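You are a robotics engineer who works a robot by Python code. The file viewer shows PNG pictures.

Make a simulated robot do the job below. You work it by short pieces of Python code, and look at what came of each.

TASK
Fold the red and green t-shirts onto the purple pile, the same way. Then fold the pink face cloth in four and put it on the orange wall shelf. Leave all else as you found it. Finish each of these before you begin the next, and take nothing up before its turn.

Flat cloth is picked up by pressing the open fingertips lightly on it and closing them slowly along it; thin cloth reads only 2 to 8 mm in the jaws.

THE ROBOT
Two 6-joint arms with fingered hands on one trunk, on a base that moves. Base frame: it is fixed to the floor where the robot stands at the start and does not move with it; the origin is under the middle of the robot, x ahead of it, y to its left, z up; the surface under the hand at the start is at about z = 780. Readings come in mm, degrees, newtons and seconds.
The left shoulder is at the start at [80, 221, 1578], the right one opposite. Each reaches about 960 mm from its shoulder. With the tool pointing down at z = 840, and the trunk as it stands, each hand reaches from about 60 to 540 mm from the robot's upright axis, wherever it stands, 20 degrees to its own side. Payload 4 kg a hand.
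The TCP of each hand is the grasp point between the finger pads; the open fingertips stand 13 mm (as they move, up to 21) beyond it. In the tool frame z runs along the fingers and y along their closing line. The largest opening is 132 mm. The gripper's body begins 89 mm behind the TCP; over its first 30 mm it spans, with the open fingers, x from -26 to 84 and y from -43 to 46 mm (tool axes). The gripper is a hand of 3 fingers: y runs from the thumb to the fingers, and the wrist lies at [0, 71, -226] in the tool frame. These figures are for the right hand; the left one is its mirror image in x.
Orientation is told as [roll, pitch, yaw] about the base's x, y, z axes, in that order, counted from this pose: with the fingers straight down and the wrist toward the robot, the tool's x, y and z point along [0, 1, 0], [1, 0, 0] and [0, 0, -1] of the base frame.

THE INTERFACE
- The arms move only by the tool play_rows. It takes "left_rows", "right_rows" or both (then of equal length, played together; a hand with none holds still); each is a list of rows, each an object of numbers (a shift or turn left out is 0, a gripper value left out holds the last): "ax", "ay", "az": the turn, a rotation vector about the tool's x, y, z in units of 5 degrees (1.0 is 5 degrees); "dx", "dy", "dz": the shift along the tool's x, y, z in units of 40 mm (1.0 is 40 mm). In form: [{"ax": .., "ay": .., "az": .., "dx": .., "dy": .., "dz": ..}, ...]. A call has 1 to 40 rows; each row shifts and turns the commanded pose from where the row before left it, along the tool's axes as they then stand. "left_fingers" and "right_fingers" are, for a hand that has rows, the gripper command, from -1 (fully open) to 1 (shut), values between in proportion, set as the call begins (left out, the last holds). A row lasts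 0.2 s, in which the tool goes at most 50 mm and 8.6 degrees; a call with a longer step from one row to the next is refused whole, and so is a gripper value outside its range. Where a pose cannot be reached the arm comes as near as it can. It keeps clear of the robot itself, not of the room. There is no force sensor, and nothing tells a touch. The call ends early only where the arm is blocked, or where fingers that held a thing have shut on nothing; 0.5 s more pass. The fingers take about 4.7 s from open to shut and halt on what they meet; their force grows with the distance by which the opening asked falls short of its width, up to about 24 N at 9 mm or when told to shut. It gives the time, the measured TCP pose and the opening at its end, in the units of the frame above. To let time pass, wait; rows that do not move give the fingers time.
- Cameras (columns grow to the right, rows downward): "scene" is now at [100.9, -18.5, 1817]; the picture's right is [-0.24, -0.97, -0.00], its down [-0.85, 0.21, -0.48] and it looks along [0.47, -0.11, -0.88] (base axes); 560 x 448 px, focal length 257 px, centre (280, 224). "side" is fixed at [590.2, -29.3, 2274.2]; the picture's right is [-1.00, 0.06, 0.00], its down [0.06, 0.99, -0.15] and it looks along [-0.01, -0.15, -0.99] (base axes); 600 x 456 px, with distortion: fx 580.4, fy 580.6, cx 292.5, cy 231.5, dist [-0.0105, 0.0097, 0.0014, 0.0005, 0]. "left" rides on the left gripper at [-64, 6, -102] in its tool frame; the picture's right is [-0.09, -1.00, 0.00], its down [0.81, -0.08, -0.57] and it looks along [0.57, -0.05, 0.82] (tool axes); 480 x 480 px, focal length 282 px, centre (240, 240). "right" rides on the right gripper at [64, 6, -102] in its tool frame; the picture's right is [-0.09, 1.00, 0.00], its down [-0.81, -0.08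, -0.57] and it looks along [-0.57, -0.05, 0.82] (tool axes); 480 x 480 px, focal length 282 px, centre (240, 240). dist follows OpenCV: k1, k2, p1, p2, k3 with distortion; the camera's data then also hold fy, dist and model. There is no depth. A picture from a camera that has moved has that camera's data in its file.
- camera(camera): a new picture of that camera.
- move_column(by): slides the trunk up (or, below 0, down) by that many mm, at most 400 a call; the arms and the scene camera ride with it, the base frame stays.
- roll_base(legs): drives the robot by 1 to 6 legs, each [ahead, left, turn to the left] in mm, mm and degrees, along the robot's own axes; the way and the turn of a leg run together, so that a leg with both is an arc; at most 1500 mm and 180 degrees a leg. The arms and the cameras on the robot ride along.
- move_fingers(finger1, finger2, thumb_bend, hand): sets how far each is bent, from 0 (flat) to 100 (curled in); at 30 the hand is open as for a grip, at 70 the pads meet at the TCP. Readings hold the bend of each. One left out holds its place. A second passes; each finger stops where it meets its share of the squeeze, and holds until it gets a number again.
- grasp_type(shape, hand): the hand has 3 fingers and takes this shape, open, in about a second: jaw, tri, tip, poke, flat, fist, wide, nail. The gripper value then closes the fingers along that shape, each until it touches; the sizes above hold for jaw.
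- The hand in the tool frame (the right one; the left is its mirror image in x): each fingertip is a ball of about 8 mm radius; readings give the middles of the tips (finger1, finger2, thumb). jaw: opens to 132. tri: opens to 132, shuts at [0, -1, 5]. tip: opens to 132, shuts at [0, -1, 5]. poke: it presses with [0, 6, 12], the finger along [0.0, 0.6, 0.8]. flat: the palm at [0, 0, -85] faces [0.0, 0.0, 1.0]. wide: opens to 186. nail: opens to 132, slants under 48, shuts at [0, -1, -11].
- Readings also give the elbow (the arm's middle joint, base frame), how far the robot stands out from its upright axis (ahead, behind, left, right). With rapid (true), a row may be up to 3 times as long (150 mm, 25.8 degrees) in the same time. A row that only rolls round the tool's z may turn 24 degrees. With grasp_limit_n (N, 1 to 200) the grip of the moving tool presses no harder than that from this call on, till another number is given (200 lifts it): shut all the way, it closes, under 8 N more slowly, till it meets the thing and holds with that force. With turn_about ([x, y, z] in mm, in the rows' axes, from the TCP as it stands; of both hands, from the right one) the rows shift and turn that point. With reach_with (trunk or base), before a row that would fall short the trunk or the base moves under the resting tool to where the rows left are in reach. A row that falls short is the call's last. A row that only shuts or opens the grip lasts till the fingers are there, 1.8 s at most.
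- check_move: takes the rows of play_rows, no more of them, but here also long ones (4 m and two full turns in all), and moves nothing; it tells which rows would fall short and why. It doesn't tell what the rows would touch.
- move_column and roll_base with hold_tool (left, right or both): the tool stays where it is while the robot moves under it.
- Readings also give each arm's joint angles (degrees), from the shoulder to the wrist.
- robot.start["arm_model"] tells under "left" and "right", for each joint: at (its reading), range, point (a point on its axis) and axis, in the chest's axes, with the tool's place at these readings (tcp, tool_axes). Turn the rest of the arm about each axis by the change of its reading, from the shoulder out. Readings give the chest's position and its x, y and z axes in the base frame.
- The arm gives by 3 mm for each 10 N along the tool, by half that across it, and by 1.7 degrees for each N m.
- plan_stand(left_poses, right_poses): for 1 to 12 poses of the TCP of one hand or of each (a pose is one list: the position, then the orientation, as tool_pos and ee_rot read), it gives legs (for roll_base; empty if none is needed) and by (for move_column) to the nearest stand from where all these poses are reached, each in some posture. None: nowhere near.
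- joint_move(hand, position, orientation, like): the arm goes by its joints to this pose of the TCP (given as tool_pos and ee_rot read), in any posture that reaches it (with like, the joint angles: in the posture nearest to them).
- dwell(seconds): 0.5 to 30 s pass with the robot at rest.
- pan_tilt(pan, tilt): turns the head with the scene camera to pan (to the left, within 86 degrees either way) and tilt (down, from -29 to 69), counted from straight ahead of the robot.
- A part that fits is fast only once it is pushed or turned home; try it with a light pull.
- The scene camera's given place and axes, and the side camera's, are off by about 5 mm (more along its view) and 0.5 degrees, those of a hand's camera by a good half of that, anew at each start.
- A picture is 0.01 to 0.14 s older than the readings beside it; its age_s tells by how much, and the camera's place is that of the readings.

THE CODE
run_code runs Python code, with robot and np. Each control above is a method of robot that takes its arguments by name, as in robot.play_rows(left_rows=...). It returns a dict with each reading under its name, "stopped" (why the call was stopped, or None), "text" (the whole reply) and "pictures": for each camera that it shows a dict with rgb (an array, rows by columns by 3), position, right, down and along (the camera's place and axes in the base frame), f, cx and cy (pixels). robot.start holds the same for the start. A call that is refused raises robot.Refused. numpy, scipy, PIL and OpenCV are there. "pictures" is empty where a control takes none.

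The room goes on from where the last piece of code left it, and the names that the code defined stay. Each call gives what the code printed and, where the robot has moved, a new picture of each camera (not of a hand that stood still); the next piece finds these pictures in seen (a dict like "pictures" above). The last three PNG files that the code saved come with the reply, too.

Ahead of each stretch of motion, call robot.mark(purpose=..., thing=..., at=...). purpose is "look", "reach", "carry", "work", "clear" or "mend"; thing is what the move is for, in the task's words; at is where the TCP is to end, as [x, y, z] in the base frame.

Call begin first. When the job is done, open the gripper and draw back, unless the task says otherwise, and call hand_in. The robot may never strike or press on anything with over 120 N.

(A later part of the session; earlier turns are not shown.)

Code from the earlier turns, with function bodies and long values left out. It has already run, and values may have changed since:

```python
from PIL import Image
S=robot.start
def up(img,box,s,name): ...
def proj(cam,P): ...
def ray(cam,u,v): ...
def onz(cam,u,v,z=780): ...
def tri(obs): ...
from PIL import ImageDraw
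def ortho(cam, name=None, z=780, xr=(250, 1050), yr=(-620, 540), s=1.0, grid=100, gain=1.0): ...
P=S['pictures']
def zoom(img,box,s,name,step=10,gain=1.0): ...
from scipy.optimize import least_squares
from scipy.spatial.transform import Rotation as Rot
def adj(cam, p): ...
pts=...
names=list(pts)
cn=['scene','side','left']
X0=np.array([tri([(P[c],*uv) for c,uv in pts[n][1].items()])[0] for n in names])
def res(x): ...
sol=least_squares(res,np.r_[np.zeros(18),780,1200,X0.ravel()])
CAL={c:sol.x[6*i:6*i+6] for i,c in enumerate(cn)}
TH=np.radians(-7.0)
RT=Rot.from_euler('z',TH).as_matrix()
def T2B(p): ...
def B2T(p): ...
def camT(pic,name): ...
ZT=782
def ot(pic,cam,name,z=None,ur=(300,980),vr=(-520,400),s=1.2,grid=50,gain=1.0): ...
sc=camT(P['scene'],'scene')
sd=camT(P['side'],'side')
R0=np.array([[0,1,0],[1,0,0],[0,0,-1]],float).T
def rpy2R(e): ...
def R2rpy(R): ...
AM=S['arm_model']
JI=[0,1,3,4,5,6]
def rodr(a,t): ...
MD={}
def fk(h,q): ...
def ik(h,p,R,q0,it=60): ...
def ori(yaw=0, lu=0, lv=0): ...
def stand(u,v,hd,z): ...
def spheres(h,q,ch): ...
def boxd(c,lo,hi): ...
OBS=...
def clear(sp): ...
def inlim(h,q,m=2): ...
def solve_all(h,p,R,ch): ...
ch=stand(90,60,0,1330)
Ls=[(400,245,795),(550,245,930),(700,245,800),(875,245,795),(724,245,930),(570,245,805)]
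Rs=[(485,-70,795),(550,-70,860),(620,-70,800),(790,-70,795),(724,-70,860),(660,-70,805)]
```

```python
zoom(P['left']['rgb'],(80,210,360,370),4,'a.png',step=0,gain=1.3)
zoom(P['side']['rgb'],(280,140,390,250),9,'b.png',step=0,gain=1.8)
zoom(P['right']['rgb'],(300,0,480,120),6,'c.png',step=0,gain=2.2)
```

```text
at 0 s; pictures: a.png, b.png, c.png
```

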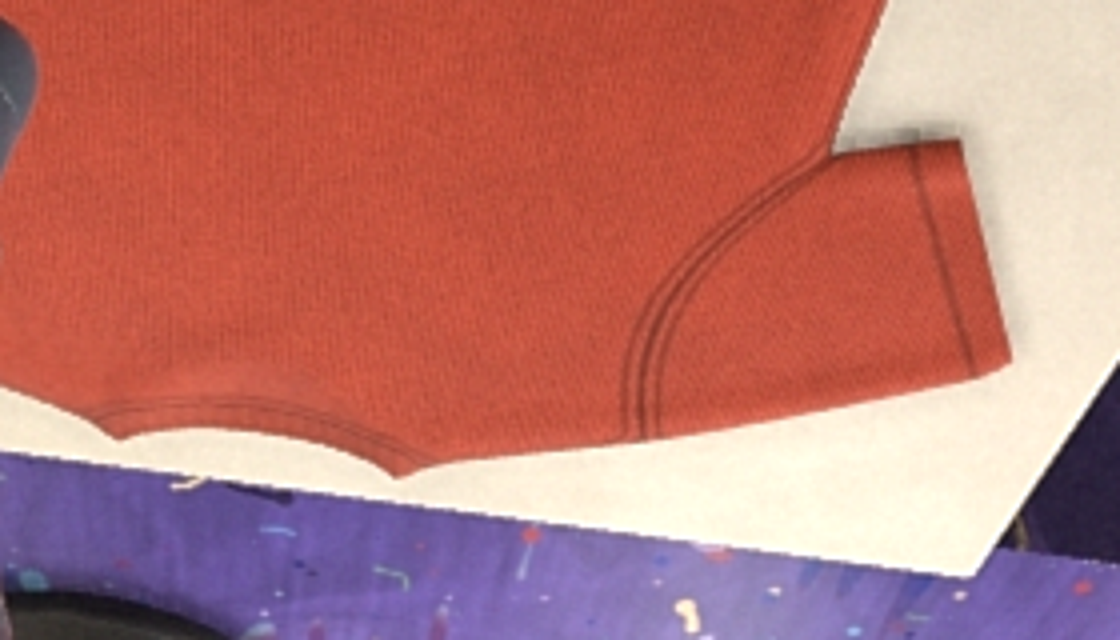

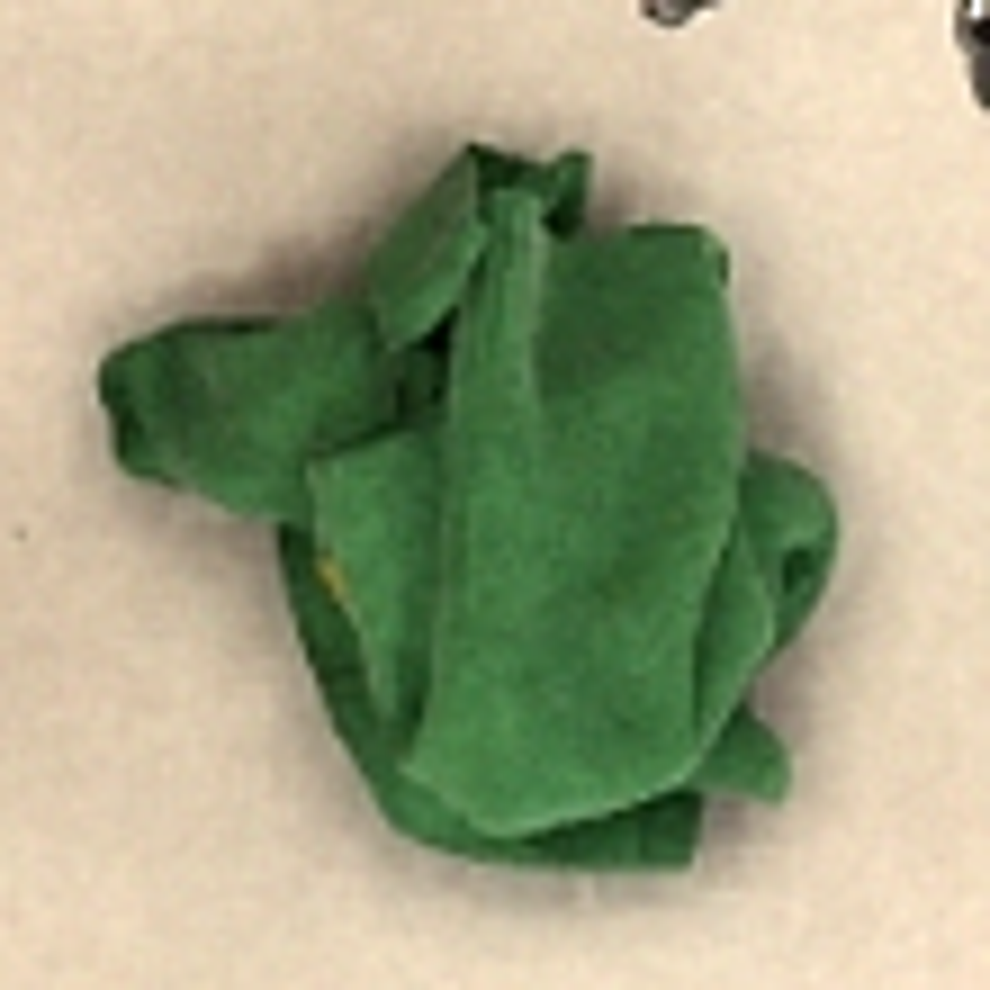

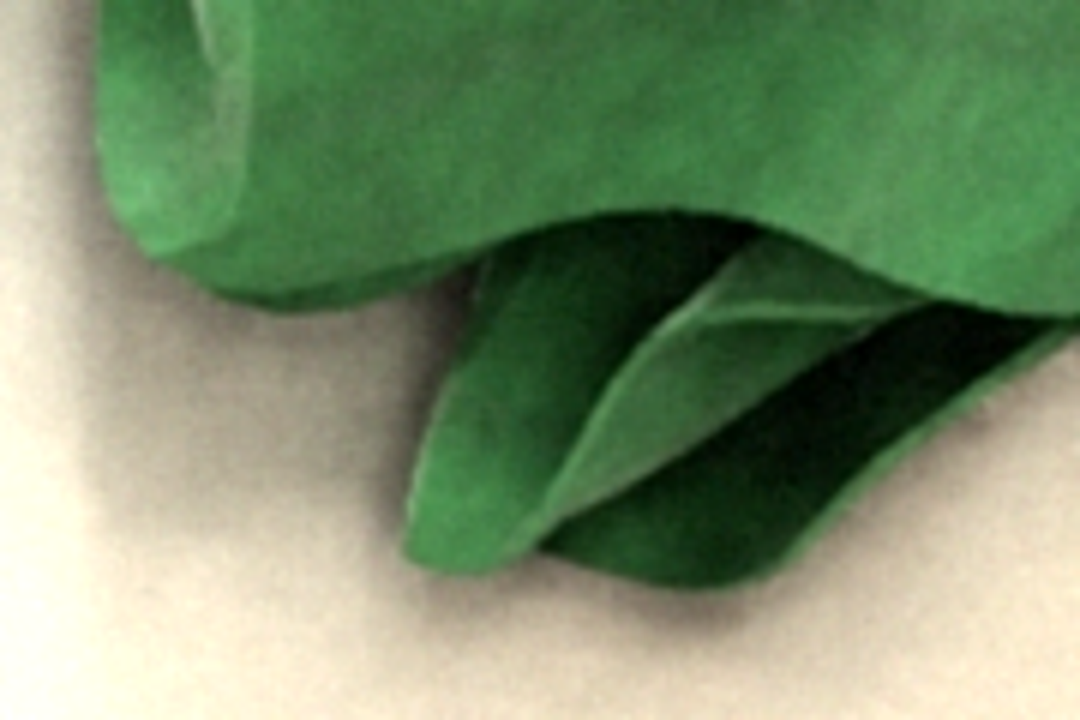

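```python
from scipy.interpolate import PchipInterpolator, CubicSpline
LAST=dict(S)
def par(R,near=0):
    d=R[:,2];ax=np.cross([0,0,-1.],d);s=np.linalg.norm(ax)
    rv=ax/s*np.arctan2(s,-d[2]) if s>1e-9 else np.zeros(3)
    Y=Rot.from_rotvec(-rv).as_matrix()@R@R0.T
    yaw=np.degrees(np.arctan2(Y[1,0],Y[0,0]));yaw=near+(yaw-near+180)%360-180
    return [yaw,-np.degrees(rv[1]),np.degrees(rv[0])]
def meas(h,near=None):
    if near is None: near=CUR[h][3]
    return np.r_[B2T(LAST[h+'_tool_pos']),par(RT.T@rpy2R(LAST[h+'_ee_rot']),near)]
CUR={h:meas(h,0) for h in('left','right')}
def chest():
    return B2T(LAST['chest position']),RT.T@Rot.from_matrix(np.array(LAST['chest axes']).T).as_matrix()
def joints(h): return np.array(LAST[h+'_joint angles'])[JI]
def sync(hs=('left','right')):
    for h in hs: CUR[h]=meas(h)
def upd(r):
    LAST.update({k:v for k,v in r.items() if k not in('pictures','text')})
    if r.get('stopped'):print('STOPPED:',r['stopped'])
    return r
def status():
    for h in('left','right'):
        m=meas(h);print(h,np.round(m,1),'err',np.round(m-CUR[h],1),'gap',LAST[h+'_finger_gap'],'q',np.round(joints(h)))
    print('t',LAST['t'],'chest',np.round(chest()[0]),'base',np.round(B2T([*LAST['robot x, y, heading'][:2],0])[:2]),round(LAST['robot x, y, heading'][2]+7,1))
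def path(start,wps,ease=True):
    # wps: list of (rows, [u,v,z,yaw,lu,lv]); None keeps the value
    ts=[0];X=[np.array(start,float)]
    for n,w in wps:
        w=list(w)+[None]*(6-len(w))
        ts.append(ts[-1]+n);X.append(np.array([X[-1][i] if w[i] is None else w[i] for i in range(6)],float))
    if ease: ts=[-1]+ts+[ts[-1]+1];X=[X[0]]+X+[X[-1]];N=ts[-2]
    else: N=ts[-1]
    return PchipInterpolator(ts,np.array(X))(np.arange(1,N+1))
def rows(start,pth):
    out=[];p=np.array(start[:3]);R=ori(*start[3:])
    for w in pth:
        R2=ori(*w[3:]);d=R.T@(w[:3]-p)/40;a=np.degrees(Rot.from_matrix(R.T@R2).as_rotvec())/5
        out.append(dict(zip(('dx','dy','dz','ax','ay','az'),[float(round(x,5)) for x in(*d,*a)])));p=w[:3];R=R2
    return out
def sim(L=None,R=None,ch=None,st=None,q0=None,verbose=True,skip=('fing-table',)):
    ch=ch or chest();st=st or CUR;N=len(L if L is not None else R);SP={};Q={};ok=True
    for h,pt in(('left',L),('right',R)):
        q=joints(h) if q0 is None else q0[h];SP[h]=[];qs=[];es=[]
        mv=pt is not None
        if not mv: pt=[st[h]]*N
        for w in pt:
            q,e=ik(h,ch[1].T@(w[:3]-ch[0]),ch[1].T@ori(*w[3:]),q);qs.append(q);es.append(e);SP[h].append(spheres(h,q,ch))
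        qs=np.array(qs);Q[h]=qs[-1]
        if mv:
            rw=rows(st[h],pt);sm=max(np.linalg.norm([r['dx'],r['dy'],r['dz']])*40 for r in rw);am=max(np.linalg.norm([r['ax'],r['ay'],r['az']])*5 for r in rw)
            mg=np.minimum(qs-MD[h]['rng'][:,0],MD[h]['rng'][:,1]-qs);i,j=np.unravel_index(mg.argmin(),mg.shape)
            cl=min((round(boxd(c,*b)-r),n+'-'+k,ii) for ii,sp in enumerate(SP[h]) for c,r,n in sp for k,b in OBS.items() if n+'-'+k not in skip)
            if verbose:print(h,'step %.0f mm %.1f deg; ikerr %.1f; joint margin %.0f (j%d row %d); clear'%(sm,am,max(es),mg.min(),j,i),cl,'dq',np.round(np.abs(np.diff(qs,axis=0)).max()) if N>1 else 0,'q end',np.round(qs[-1]))
            ok&=max(es)<2 and mg.min()>0 and cl[0]>0
    aa=min((round(np.linalg.norm(c1-c2)-r1-r2),n1+'-'+n2,i) for i in range(N) for c1,r1,n1 in SP['left'][i] for c2,r2,n2 in SP['right'][i])
    if verbose:print('arm-arm',aa)
    return ok and aa[0]>0,Q
def gcmd(gap): return float(np.clip(1-gap/66,-1,1))
def play(L=None,R=None,lf=None,rf=None,**kw):
    N=len(L if L is not None else R)
    for i in range(0,N,40):
        a=dict(kw)
        for h,pt,f in(('left',L,lf),('right',R,rf)):
            if pt is not None:
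                a[h+'_rows']=rows(CUR[h],pt[i:i+40])
                if f is not None:a[h+'_fingers']=f
        r=upd(robot.play_rows(**a))
        for h,pt in(('left',L),('right',R)):
            if pt is not None:CUR[h]=np.array(pt[i:i+40][-1])
        if r.get('stopped'):
            print(r['text'][:600]);status();sync([h for h,pt in(('left',L),('right',R)) if pt is not None]);return False
    return True
def mark(purpose,thing,at): robot.mark(purpose=purpose,thing=thing,at=[float(round(x)) for x in T2B(at[:3])])
def go(Lw=None,Rw=None,lf=None,rf=None,dry=False,force=False,ease=True,**kw):
    L=path(CUR['left'],Lw,ease) if Lw else None;R=path(CUR['right'],Rw,ease) if Rw else None
    ok,_=sim(L,R)
    if dry: return ok
    if not ok and not force: raise Exception('plan not ok')
    return play(L,R,lf,rf,**kw)
status()
for z in(150,250,350):print('base top z',z,[np.round(onz(sd,*p,z)[:2]) for p in[(395,300),(440,250),(470,393),(535,350),(481,281),(485,357)]])
# dry run from the planned stand
ch=stand(120,50,0,1577)
st={'left':np.array([557+120,-22+50,962,0,0,0.]),'right':np.array([338+120,-474+50,903,0,0,0.])}
L=path(st['left'],[(22,[410,245,900,152,0,0])]);R=path(st['right'],[(8,[470,-290,915,-40]),(14,[492,-63,900,-140,0,0])])
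ok,Q=sim(L,R,ch,st)
ch=stand(120,50,0,1350)
st={'left':L[-1],'right':R[-1]}
L=path(st['left'],[(5,[410,245,795]),(5,[550,245,920]),(5,[690,245,800]),(4,[720,245,870]),(6,[868,245,795]),(5,[724,245,920]),(5,[580,245,810])])
R=path(st['right'],[(5,[492,-63,795]),(5,[550,-63,850]),(5,[610,-63,800]),(4,[640,-63,850,-150]),(6,[782,-63,795,-165]),(5,[724,-63,850]),(5,[665,-63,805])])
sim(L,R,ch,st,Q)
```

```text
left [ 5.558e+02  4.640e+01  9.622e+02  7.000e+00 -1.000e-01  1.000e-01] err [0. 0. 0. 0. 0. 0.] gap 131.7 q [ -24.   42.   31.   16. -110.   24.]
right [ 3.927e+02 -4.291e+02  9.030e+02  7.000e+00 -1.000e-01  1.000e-01] err [0. 0. 0. 0. 0. 0.] gap 131.7 q [  38.    6.   77.  -26. -114.  -42.]
t 0.0 chest [ 4.000e+00 -1.000e+00  1.577e+03] base [-1.  0.] 6.9
base top z 150 [array([226., -55.]), array([  67., -247.]), array([-50., 257.]), array([-281.,   93.]), array([ -85., -142.]), array([-102.,  129.])]
base top z 250 [array([243., -50.]), array([  91., -234.]), array([-20., 247.]), array([-240.,   91.]), array([ -53., -134.]), array([-70., 125.])]
base top z 350 [array([260., -46.]), array([ 116., -220.]), array([ 10., 237.]), array([-199.,   88.]), array([ -22., -125.]), array([-37., 120.])]
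left step 24 mm 10.3 deg; ikerr 0.2; joint margin 3 (j4 row 3); clear (6, 'wrist-shelf', 0) dq 7.0 q end [  2. -34. 110.  28. -44. 135.]
right step 22 mm 9.6 deg; ikerr 0.1; joint margin -11 (j4 row 6); clear (9, 'wrist-rwall', 0) dq 11.0 q end [-15. -20. 101.  22. -47. 144.]
arm-arm (231, 'palm-palm', 20)
left step 51 mm 0.0 deg; ikerr 0.2; joint margin -0 (j2 row 0); clear (32, 'cam-back', 24) dq 15.0 q end [  1.  -9. 116.  19. -71. 151.]
right step 35 mm 3.3 deg; ikerr 0.2; joint margin -5 (j5 row 34); clear (46, 'wrist-shelf', 27) dq 8.0 q end [-13.   4. 101.   2. -65. 177.]
arm-arm (216, 'palm-wrist', 31)
at 0 s; pictures: none, as the robot has not moved
```

```python
np.set_printoptions(suppress=True,precision=1,linewidth=160)
L=path(CUR['left'],[(24,[412,242,880,150,0,0])]);R=path(CUR['right'],[(9,[450,-300,925,-35,12,0]),(15,[492,-63,880,-137,0,0])])
ok,Q=sim(L,R)
st={'left':L[-1],'right':R[-1]}
L2=path(st['left'],[(5,[412,242,795]),(5,[550,245,920]),(5,[690,245,800])])
R2=path(st['right'],[(5,[492,-63,795]),(5,[550,-63,850]),(5,[610,-63,800])])
sim(L2,R2,None,st,Q)
print(robot.check_move(left_rows=rows(CUR['left'],np.r_[L,L2]),right_rows=rows(CUR['right'],np.r_[R,R2]))['text'])
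```

```text
left step 16 mm 8.9 deg; ikerr 0.1; joint margin 5 (j4 row 3); clear (99, 'wrist-shelf', 0) dq 6.0 q end [  2. -10.  90.  31. -52. 127.]
right step 22 mm 9.2 deg; ikerr 0.1; joint margin -4 (j4 row 5); clear (10, 'wrist-rwall', 0) dq 10.0 q end [ -9.  -3.  83.  24. -46. 142.]
arm-arm (227, 'palm-palm', 23)
left step 50 mm 0.0 deg; ikerr 105.0; joint margin 1 (j2 row 12); clear (73, 'palm-table', 4) dq 40.0 q end [ -2.  45.   3.  32. -17. 122.]
right step 25 mm 0.0 deg; ikerr 0.2; joint margin 16 (j2 row 14); clear (73, 'palm-table', 4) dq 13.0 q end [ -5.  31.  18.  56. -23. 102.]
arm-arm (225, 'palm-palm', 6)
left hand would fall short: row 37, 38, 39 (row 37: the arm is stretched; short by 21.0 mm and 0.0 degrees; the last pose is in reach with the trunk moved by -250.0 mm; with reach_with the robot looks for a place from which the rows are in reach)
right hand would fall short: row 3, 4, 5, 6, 7, 8, 9, 10, 11, 12, 13, 14, 15, 16, 17 (row 3: joint 5 at its end (1 is at the shoulder); short by 15.0 mm and 4.0 degrees; another posture of the arm reaches the last pose; with reach_with the robot looks for a place from which the rows are in reach)
left fingertips at the last pose, as now bent (base frame): [[662.0, 214.0, 796.0], [647.0, 195.0, 796.0], [773.0, 115.0, 798.0]]
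right fingertips at the last pose, as now bent (base frame): [[544.0, -189.0, 796.0], [530.0, -170.0, 796.0], [658.0, -92.0, 797.0]]
at 0 s; pictures: scene, side
```

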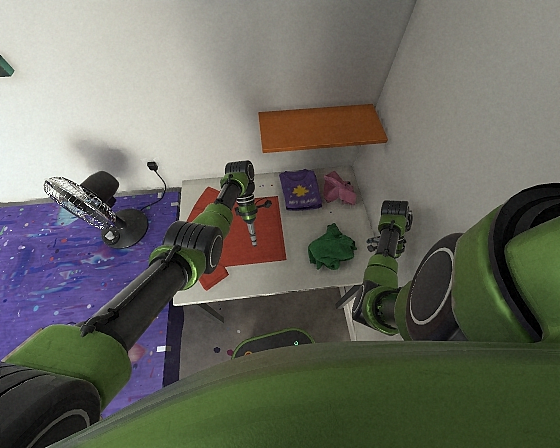

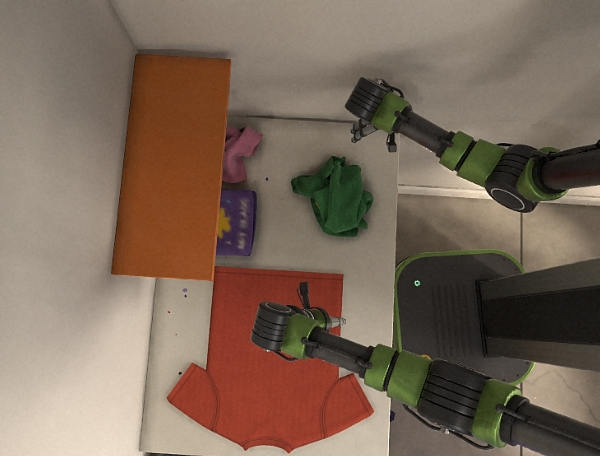

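```python
Lw=[(26,[412,242,890,150,0,0])]
Rw=[(6,[425,-385,908,-8,12,0]),(6,[465,-285,912,-50,20,0]),(14,[492,-63,890,-137,0,0])]
ok=go(Lw,Rw,dry=True)
L=path(CUR['left'],Lw);R=path(CUR['right'],Rw)
t=robot.check_move(left_rows=rows(CUR['left'],L),right_rows=rows(CUR['right'],R))['text'];print(t)
if ok and 'would fall short' not in t:
    mark('reach','red t-shirt',[412,242,890])
    go(Lw,Rw,lf=gcmd(40),rf=gcmd(40));status();print(LAST['left_fingertips'],LAST['left_bend'],LAST['right_fingertips'])
```

```text
left step 15 mm 8.2 deg; ikerr 0.2; joint margin 5 (j4 row 4); clear (99, 'wrist-shelf', 0) dq 6.0 q end [  2. -10.  92.  31. -53. 128.]
right step 21 mm 8.5 deg; ikerr 0.1; joint margin 1 (j4 row 0); clear (10, 'wrist-rwall', 0) dq 10.0 q end [ -9.  -4.  86.  23. -47. 143.]
arm-arm (227, 'palm-palm', 25)
every row is in reach
left fingertips at the last pose, as now bent (base frame): [[385.0, 245.0, 886.0], [370.0, 226.0, 886.0], [497.0, 146.0, 887.0]]
right fingertips at the last pose, as now bent (base frame): [[427.0, -175.0, 886.0], [413.0, -155.0, 886.0], [541.0, -77.0, 887.0]]
left step 15 mm 8.2 deg; ikerr 0.2; joint margin 5 (j4 row 4); clear (99, 'wrist-shelf', 0) dq 6.0 q end [  2. -10.  92.  31. -53. 128.]
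right step 21 mm 8.5 deg; ikerr 0.1; joint margin 1 (j4 row 0); clear (10, 'wrist-rwall', 0) dq 10.0 q end [ -9.  -4.  86.  23. -47. 143.]
arm-arm (227, 'palm-palm', 25)
left [409.9 242.9 890.3 150.1   0.   -0.1] err [-2.1  0.9  0.3  0.1  0.  -0.1] gap 40.0 q [  2. -11.  93.  31. -53. 128.]
right [ 491.3  -62.6  890.4 -136.8   -0.1   -0.1] err [-0.7  0.4  0.4  0.2 -0.1 -0.1] gap 40.3 q [-10.  -4.  86.  23. -48. 143.]
t 6.3 chest [   2.    0. 1577.] base [-1.  0.] 6.9
[[-11.6, 28.3, 4.4], [11.7, 28.3, 5.1], [0.3, -28.9, 3.7]] [58.0, 58.0, 58.0] [[12.1, 28.5, 5.4], [-13.3, 28.0, 4.5], [0.2, -29.0, 3.9]]
at 6 s; pictures: scene, right, left, side
```

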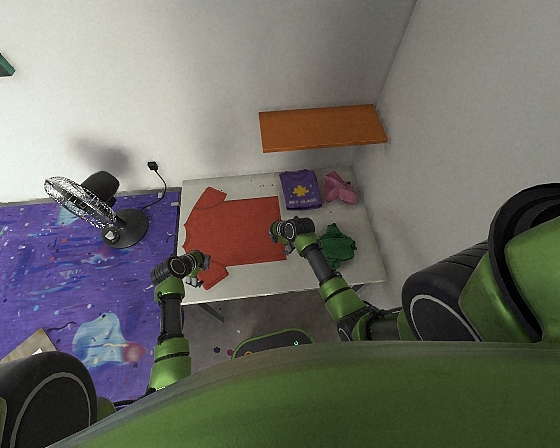

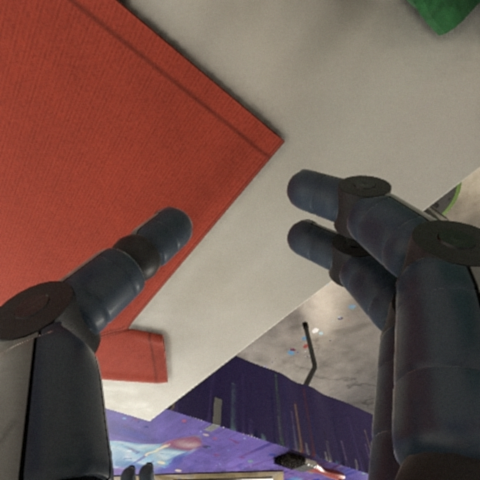

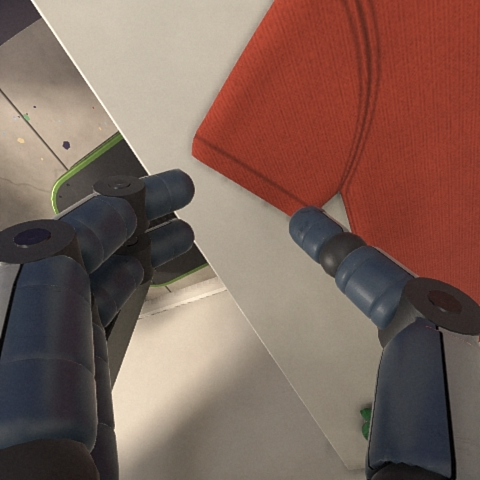

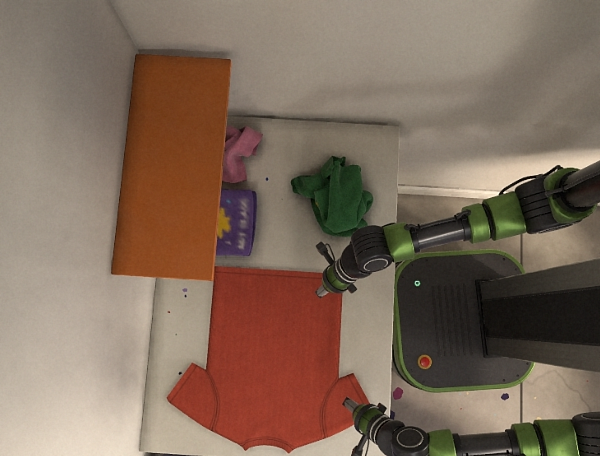

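```python
P1={k:dict(v) for k,v in seen.items()};L1=dict(LAST)
def tipsB(h,r=None):
    r=r or LAST
    return np.array(r[h+'_tool_pos'])+np.array(r[h+'_fingertips'])@rpy2R(r[h+'_ee_rot']).T
def drawtips(pic,h,name,box,s,cal=None,r=None,gain=1.6):
    c=adj(pic,CAL[h] if cal is None else cal);uv,d=proj(c,tipsB(h,r))
    zoom(pic['rgb'],box,s,name,gain=gain)
    I=Image.open(name);D=ImageDraw.Draw(I)
    for (u,v),dd in zip(uv,d):
        rr=8*c['f']/dd*s;x=(u-box[0]+.5)*s;y=(v-box[1]+.5)*s;D.ellipse([x-rr,y-rr,x+rr,y+rr],outline=(255,255,0))
    I.save(name);print(h,uv)
drawtips(P1['left'],'left','a.png',(140,130,360,280),5,np.zeros(6))
drawtips(P1['right'],'right','b.png',(130,120,350,280),5,np.zeros(6))
zoom(P1['right']['rgb'],(100,310,220,430),8,'c.png')
```

```text
left [[173.7 191. ]
 [176.1 236.7]
 [304.3 227.2]]
right [[306.4 189.4]
 [303.3 241.1]
 [174.4 226.6]]
at 6 s; pictures: a.png, b.png, c.png
```

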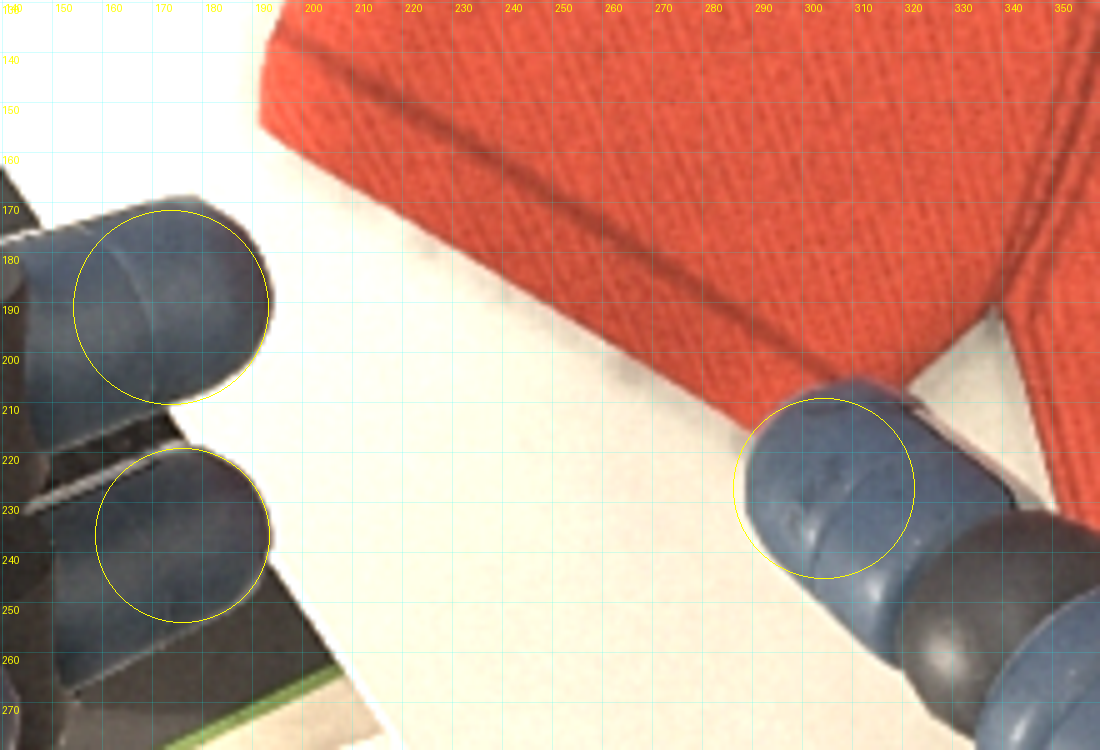

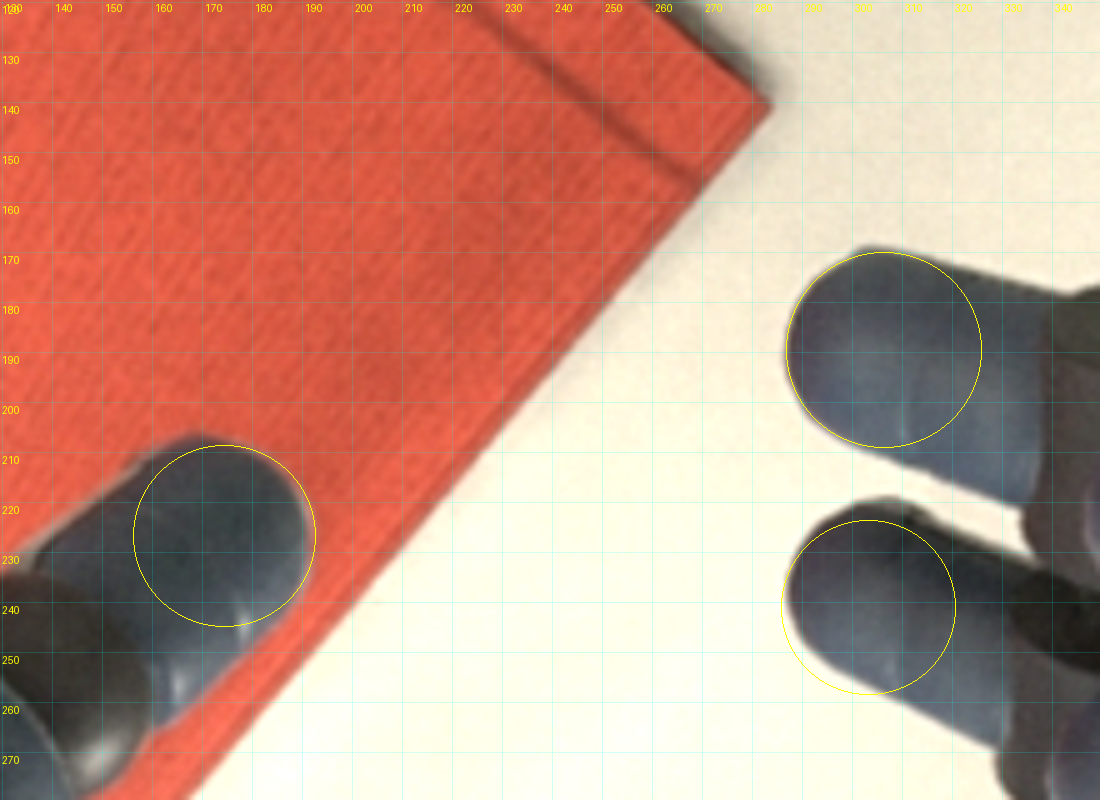

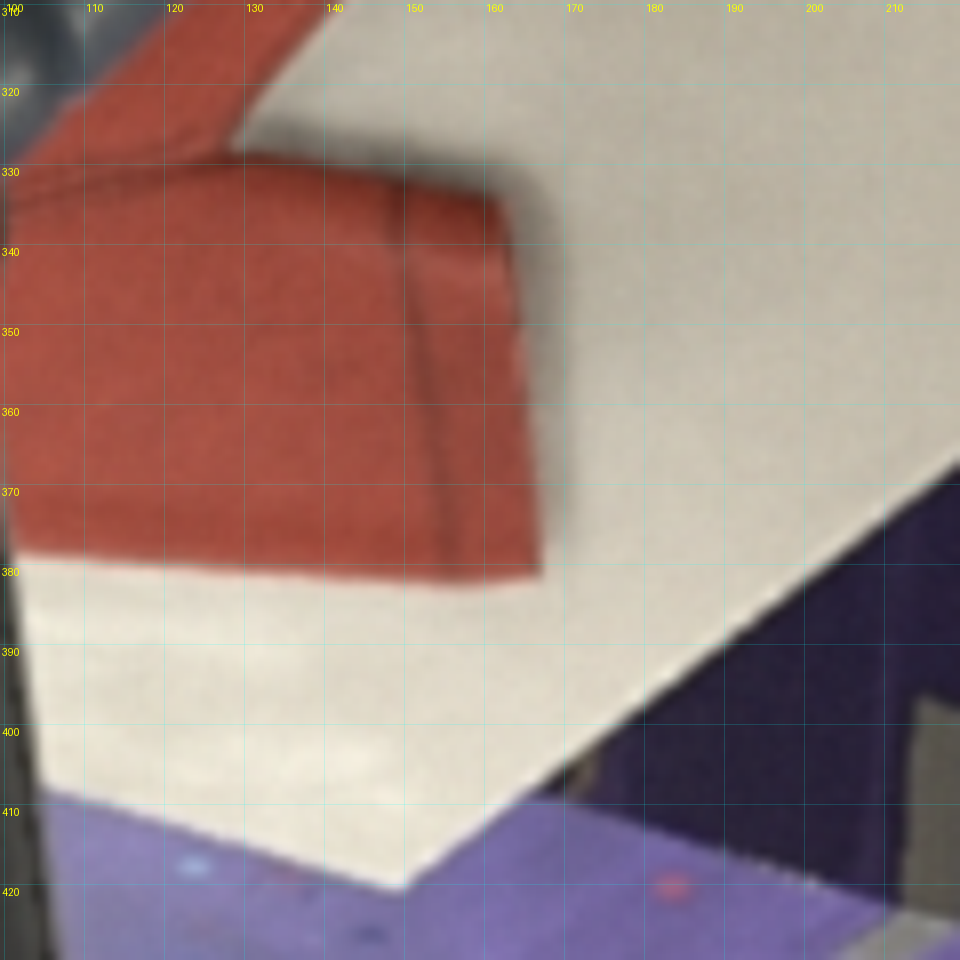

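```python
pts['hemN'][1]['right1']=(284.3,141)
pts['slN'][1].update(left1=(191.3,154.5),right1=(167.3,381.5))
pts['slN2'][1]['right1']=(162,334.5)
pts['pitN'][1].update(left1=(339,190),right1=(128,328.5))
pts['tFL'][1]['right1']=(149.5,421.3)
pts['tFR']=(0,dict(right=(174,211),left1=(350,469),side=(398.8,125.5)))
VIEW={'scene':(P['scene'],'scene'),'side':(P['side'],'side'),'left':(P['left'],'left'),'right':(P['right'],'right'),'left1':(P1['left'],'left'),'right1':(P1['right'],'right')}
names=list(pts);cn=['scene','side','left','right']
X0=np.array([tri([(VIEW[c][0],*uv) for c,uv in pts[n][1].items()])[0] for n in names])
nom=np.array([[12,28.3,4.8],[-12,28.3,4.8],[0,-29,3.8]])
tipobs={'left':[(174.5,237),(174,190),(306,226)],'right':[(306,189),(304.3,238),(173.5,225.5)]}
tipobs['left']=[(176.5,236.5),(174.5,190),(306,226)]
def res(x):
    cams={k:adj(p,x[6*cn.index(c):6*cn.index(c)+6]) for k,(p,c) in VIEW.items()}
    zt,zs=x[24:26];X=x[26:].reshape(-1,3);r=[]
    for n,p in zip(names,X):
        k,o=pts[n]
        for c,uv in o.items(): r+=list((proj(cams[c],p)[0]-uv)/(0.5 if c in('scene','side') else 1.3))
        r.append((p[2]-[zt,zt+3,zs][k])/[0.5,1.5,0.5][k])
    for h in('left','right'):
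        T=np.array(L1[h+'_tool_pos'])+nom@rpy2R(L1[h+'_ee_rot']).T
        r+=list(((proj(cams[h+'1'],T)[0]-tipobs[h])/1.5).ravel())
    for i,c in enumerate(cn):
        s=1 if i<2 else .5
        r+=list(x[6*i:6*i+3]/(np.array([4,4,7])*s))+list(x[6*i+3:6*i+6]/(0.45*s))
    r.append((zt-780)/5)
    return np.array(r)
sol=least_squares(res,np.r_[np.zeros(24),780,1150,X0.ravel()],loss='soft_l1')
print(sol.cost,np.round(sol.x[:24],2).reshape(4,6).tolist(),sol.x[24:26])
print('sd zt',np.sqrt(np.linalg.inv(sol.jac.T@sol.jac)[24,24]))
for n,p in zip(names,sol.x[26:].reshape(-1,3)):print(n,np.round(B2T(p),1))
CAL={c:sol.x[6*i:6*i+6] for i,c in enumerate(cn)}
```

```text
15.366992321992784 [[1.22, 3.3, -15.55, -0.71, 0.41, -0.21], [0.01, -1.05, -7.58, -0.2, -0.02, 0.05], [-0.4, -0.2, 1.17, -0.18, -0.05, 0.06], [0.42, 0.38, 1.58, 0.02, -0.16, 0.15]] [ 781.1 1150.4]
sd zt 1.5946374029906611
hemN [468.3 -85.2 783.7]
slF [895.  251.9 784.2]
slN [375.  253.2 784.2]
slN2 [430.8 162.9 784.9]
pitN [467.1 178.3 784. ]
nkN [581.9 366.3 783.8]
nkF [689.9 365.7 784.4]
tBL [951.8 382.7 781.1]
tFL [336.1 383.4 781.2]
c1 [870.4  -3.6 781.1]
c2 [873.2 -19.1 781.1]
c3 [ 681.1 -323.3  781.1]
sFL [ 753.   -25.6 1150.4]
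sBL [ 950.1  -26.4 1150.4]
sFR [ 752.1 -482.3 1150.4]
sBR [ 947.7 -482.1 1150.5]
tFR [ 335.1 -491.3  781.1]
at 6 s; pictures: none, as the robot has not moved
```

```python
ZT=781
OBS['table']=([334,-493,755],[952,384,781])
mark('reach','red t-shirt',[412,242,890])
r=upd(robot.roll_base(legs=[[122,12,-7]],hold_tool='both'));status()
r=upd(robot.move_column(by=-225,hold_tool='both'));status();print(r['text'][-700:])
sync()
```

```text
left [407.  243.8 891.1 149.9   0.1  -0.3] err [-5.   1.8  1.1 -0.1  0.1 -0.3] gap 40.0 q [ 15. -32. 108.  36. -51. 118.]
right [ 488.9  -61.1  890.7 -137.2    0.2   -0.2] err [-3.1  1.9  0.7 -0.2  0.2 -0.2] gap 40.3 q [-21. -18.  98.  19. -44. 149.]
t 9.6 chest [ 120.   20. 1577.] base [118.  24.] 0.0
left [407.4 243.7 891.  149.9   0.1  -0.2] err [-4.6  1.7  1.  -0.1  0.1 -0.2] gap 40.0 q [ 15. -34. 112.  35. -53. 120.]
right [ 489.1  -61.1  890.7 -137.2    0.1   -0.2] err [-2.9  1.9  0.7 -0.2  0.1 -0.2] gap 40.3 q [-21. -18. 103.  18. -48. 151.]
t 10.8 chest [ 120.   20. 1554.] base [118.  24.] 0.0
elbow: [52.0, 191.0, 1221.0]
left hand out of reach, approached as far as the arm can: row 1
right_tool_pos: [478.0, -120.3, 890.7]
right_ee_rot: [0.2, -0.1, -144.2]
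right_finger_gap: 40.3
right_shape: jaw
right_bend: [58.0, 58.0, 58.0]
right_fingertips: [[12.1, 28.5, 5.4], [-13.3, 28.0, 4.5], [0.2, -29.0, 3.9]]
right_joint angles: [-21.2, -18.5, 0.0, 103.2, 18.1, -48.2, 150.7]
right_elbow: [93.0, -244.0, 1186.0]
trunk travel left (down, up): [-804.0, 36.0]
robot x, y, heading: [119.9, 9.5, -7.0]
stands out: [430.0, 290.0, 320.0, 320.0]
chest position: [121.7, 5.4, 1553.6]
chest axes: [[0.9927, -0.1204, -0.0005], [0.1204, 0.9927, -0.0001], [0.0005, 0.0001, 1.0]]
head pan, tilt: [-13.7, 61.2]
at 11 s; pictures: scene, side
```

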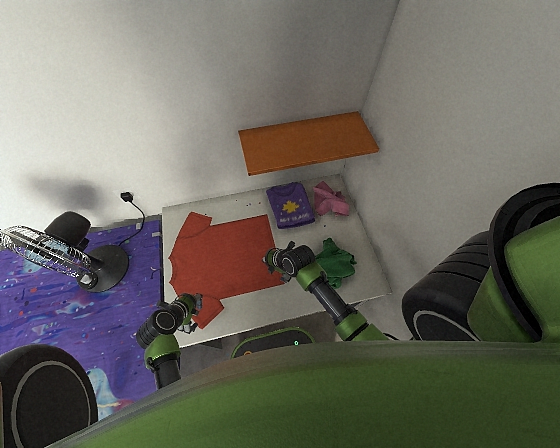

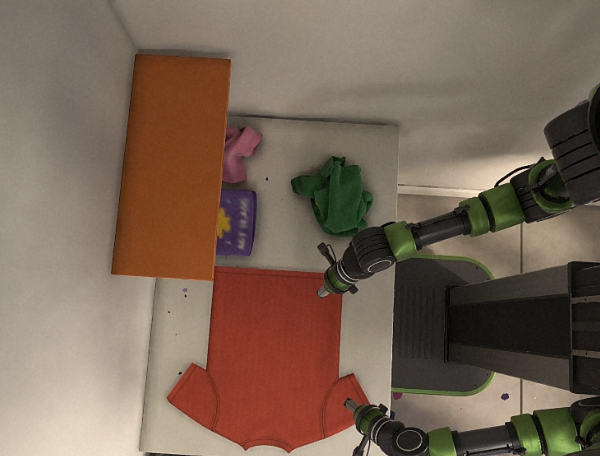

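```python
mark('reach','red t-shirt',[416,238,795])
r=upd(robot.move_column(by=-55));sync()
Lw=[(3,[416,238,805,150,0,0]),(3,[416,238,795.5])];Rw=[(3,[498,-55,805,-137,0,0]),(3,[498,-55,795.5])]
go(Lw,Rw);status();print(LAST['left_fingertips'],LAST['right_fingertips'],LAST['left_bend'])
```

```text
left step 37 mm 0.1 deg; ikerr 0.0; joint margin 34 (j1 row 0); clear (75, 'palm-table', 5) dq 8.0 q end [ 11. -27.  93.  40. -41. 114.]
right step 37 mm 0.1 deg; ikerr 0.1; joint margin 23 (j5 row 0); clear (75, 'palm-table', 5) dq 8.0 q end [-21. -12.  83.  25. -35. 142.]
arm-arm (216, 'palm-palm', 2)
left [415.8 237.5 796.3 149.9   0.1  -0.3] err [-0.2 -0.5  0.8 -0.1  0.1 -0.3] gap 40.0 q [ 12. -28.  94.  41. -42. 113.]
right [ 498.5  -55.6  795.9 -137.2    0.1   -0.3] err [ 0.5 -0.6  0.4 -0.2  0.1 -0.3] gap 40.7 q [-22. -13.  83.  23. -35. 144.]
t 12.9 chest [ 120.   20. 1545.] base [118.  24.] 0.0
[[-11.6, 28.3, 4.4], [11.7, 28.3, 5.1], [0.3, -28.9, 3.7]] [[12.1, 28.5, 5.4], [-13.3, 28.0, 4.5], [0.2, -29.0, 3.9]] [58.0, 58.0, 58.0]
at 13 s; pictures: scene, right, left, side
```

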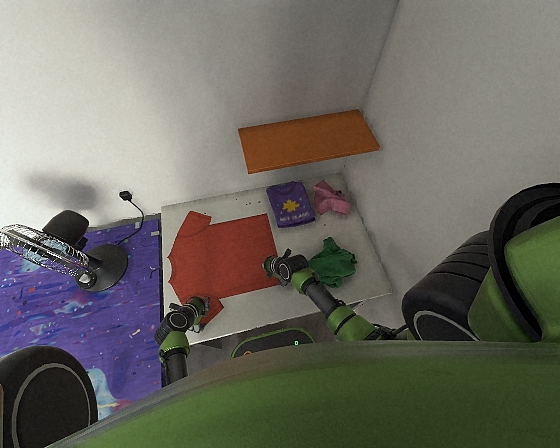

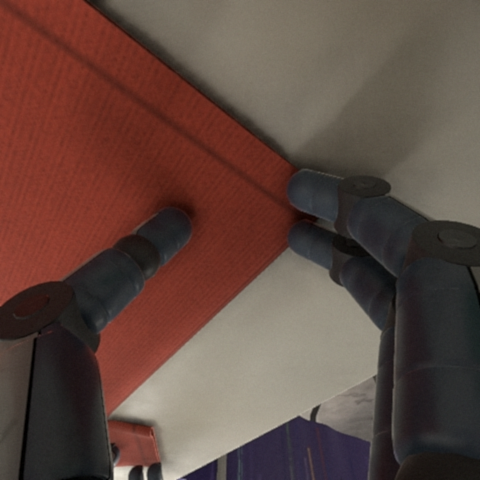

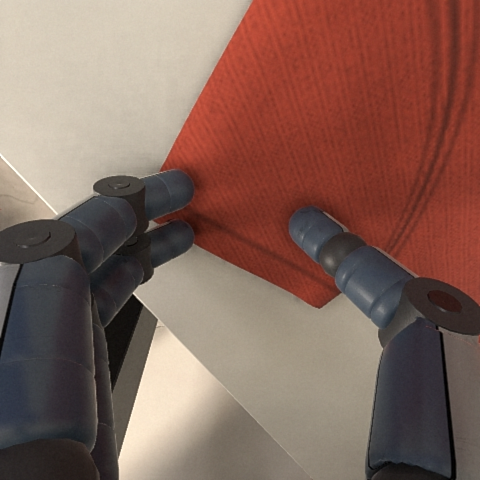

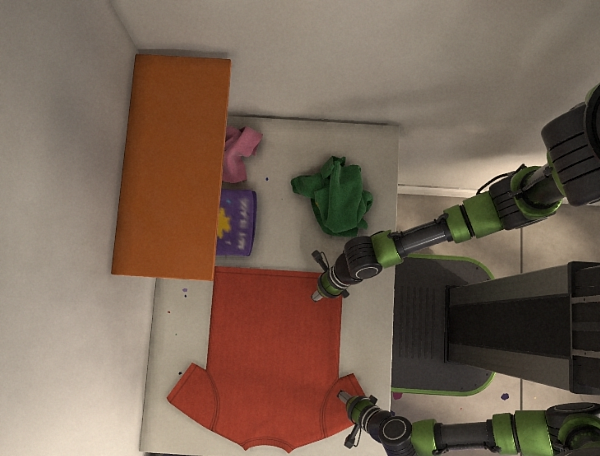

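```python
def tips(): 
    for h in('left','right'):print(h,LAST[h+'_fingertips'],LAST[h+'_bend'])
go([(2,[None,None,793])],[(2,[None,None,793.3])]);status();tips()
```

```text
left step 1 mm 0.0 deg; ikerr 0.1; joint margin 39 (j1 row 0); clear (72, 'palm-table', 1) dq 0.0 q end [ 11. -27.  93.  40. -41. 114.]
right step 1 mm 0.0 deg; ikerr 0.1; joint margin 30 (j5 row 0); clear (72, 'palm-table', 1) dq 0.0 q end [-21. -12.  82.  25. -35. 142.]
arm-arm (216, 'palm-palm', 0)
left [415.6 237.7 795.7 149.9   0.   -0.1] err [-0.4 -0.3  2.7 -0.1  0.  -0.1] gap 40.7 q [ 12. -27.  93.  41. -42. 113.]
right [ 498.6  -55.2  795.8 -137.2    0.3   -0.2] err [ 0.6 -0.2  2.5 -0.2  0.3 -0.2] gap 38.9 q [-22. -13.  83.  24. -35. 144.]
t 13.7 chest [ 119.   20. 1545.] base [118.  24.] 0.0
left [[-11.6, 28.3, 4.4], [11.7, 28.3, 5.1], [0.3, -28.9, 3.7]] [58.0, 58.0, 58.0]
right [[12.1, 28.5, 5.4], [-13.3, 28.0, 4.5], [0.2, -29.0, 3.9]] [58.0, 58.0, 58.0]
at 14 s; pictures: scene, side
```

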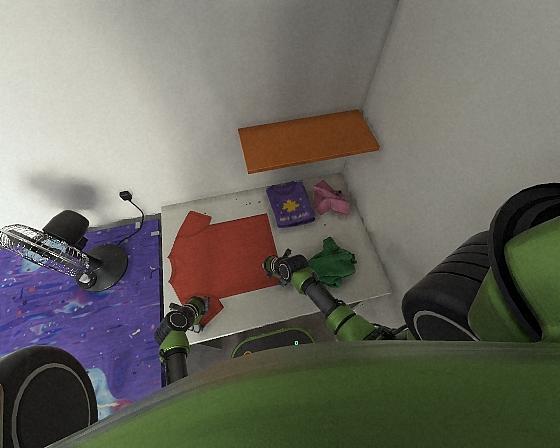

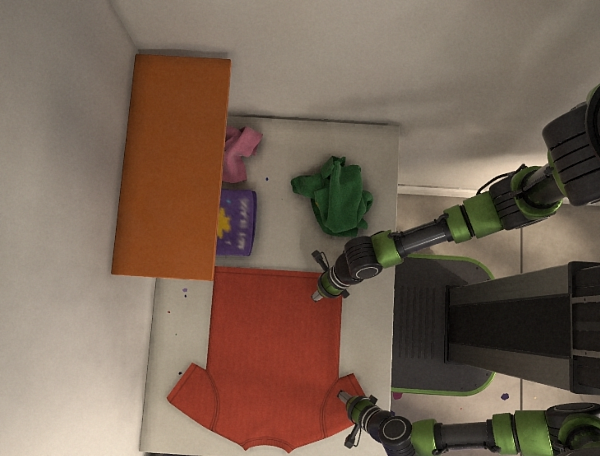

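```python
ZP=794.3
def ydir(h): return ori(*CUR[h][3:])[:,1]
def pinch(hs,shift,n=7,z=None,gap=0):
    W={}
    for h in hs:
        s=shift[h] if isinstance(shift,dict) else shift
        p=CUR[h][:3]+ydir(h)*s;zz=ZP if z is None else (z[h] if isinstance(z,dict) else z)
        W[h]=[(1,[CUR[h][0]+(p[0]-CUR[h][0])*.25,CUR[h][1]+(p[1]-CUR[h][1])*.25,zz]),(n-2,[p[0],p[1],zz]),(3,[p[0],p[1],zz])]
    go(W.get('left'),W.get('right'),lf=gcmd(gap),rf=gcmd(gap),ease=False)
pinch(['left','right'],-16);status();tips()
```

```text
left step 4 mm 0.0 deg; ikerr 0.0; joint margin 40 (j1 row 0); clear (73, 'palm-table', 0) dq 1.0 q end [  8. -25.  92.  38. -40. 119.]
right step 4 mm 0.0 deg; ikerr 0.1; joint margin 28 (j5 row 5); clear (73, 'palm-table', 0) dq 0.0 q end [-22. -10.  80.  24. -35. 144.]
arm-arm (197, 'palm-palm', 5)
left [429.3 229.9 796.9 149.9   0.3  -0.3] err [-0.6 -0.1  2.6 -0.1  0.3 -0.3] gap 0.0 q [  8. -26.  93.  39. -40. 117.]
right [ 509.9  -44.2  797.  -137.3    0.3   -0.2] err [ 0.2 -0.1  2.7 -0.3  0.3 -0.2] gap 0.0 q [-23. -10.  82.  22. -35. 146.]
t 16.1 chest [ 119.   20. 1545.] base [118.  24.] 0.0
left [[-12.0, 6.5, 6.6], [12.1, 4.9, 5.6], [-0.2, -9.3, 4.9]] [70.0, 71.0, 70.0]
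right [[11.9, 5.9, 7.6], [-12.1, 7.5, 6.7], [-0.2, -9.0, 5.4]] [70.0, 69.0, 70.0]
at 16 s; pictures: scene, right, left, side
```

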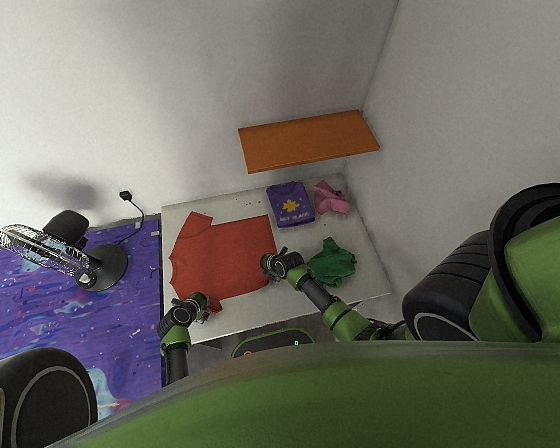

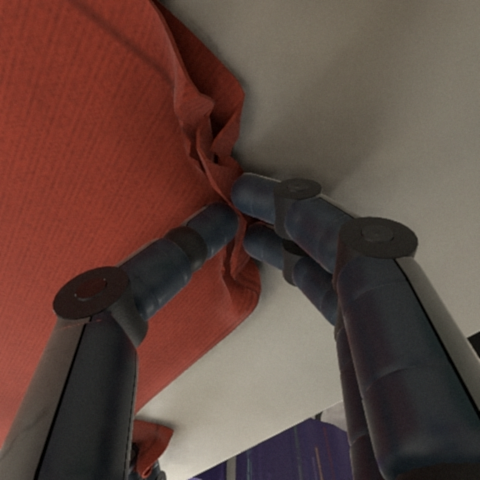

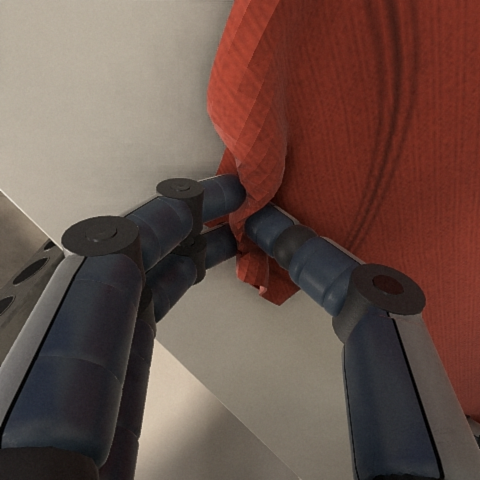

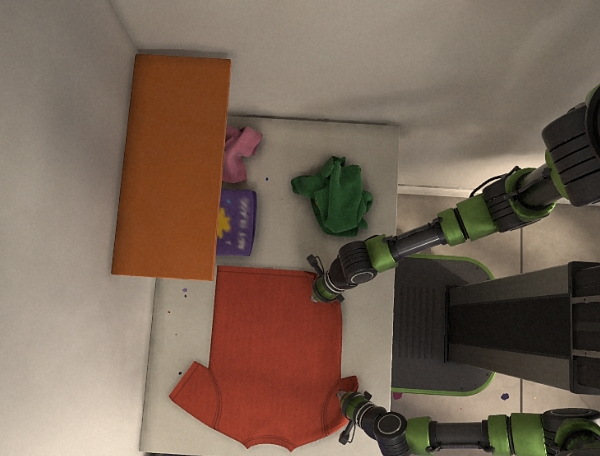

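```python
mark('work','red t-shirt',[655,230,805])
go([(3,[440,232,840]),(5,[535,236,898])],[(3,[513,-48,812]),(5,[540,-56,830])]);status()
def look(ur=(320,960),vr=(-300,400),s=1.3,z=None,gs=1.0):
    a=ot(robot.camera(camera='side')['pictures']['side'],'side','a.png',z,ur,vr,s,gain=gs)
    b=ot(robot.camera(camera='scene')['pictures']['scene'],'scene','b.png',z,ur,vr,s,gain=gs)
    A=Image.open('a.png');B=Image.open('b.png');I=Image.new('RGB',(A.width*2+6,A.height));I.paste(A,(0,0));I.paste(B,(A.width+6,0))
    import os;os.remove('a.png');os.remove('b.png');I.save('o.png')
look(s=1.1)
```

```text
left step 30 mm 0.0 deg; ikerr 0.2; joint margin 36 (j5 row 7); clear (82, 'palm-table', 0) dq 4.0 q end [  6. -15. 103.  27. -57. 136.]
right step 9 mm 0.0 deg; ikerr 0.1; joint margin 27 (j5 row 2); clear (77, 'palm-table', 0) dq 2.0 q end [-18.  -8.  85.  24. -42. 142.]
arm-arm (198, 'palm-palm', 0)
left [534.8 235.8 897.4 149.9  -0.   -0.2] err [-0.2 -0.2 -0.6 -0.1 -0.  -0.2] gap 0.0 q [  6. -16. 104.  27. -57. 135.]
right [ 541.   -55.6  829.2 -137.2    0.1   -0.2] err [ 1.   0.4 -0.8 -0.2  0.1 -0.2] gap 0.0 q [-19.  -9.  86.  23. -42. 144.]
t 18.3 chest [ 122.   20. 1545.] base [118.  24.] 0.0
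at 19 s; pictures: scene, right, left, side, o.png
```

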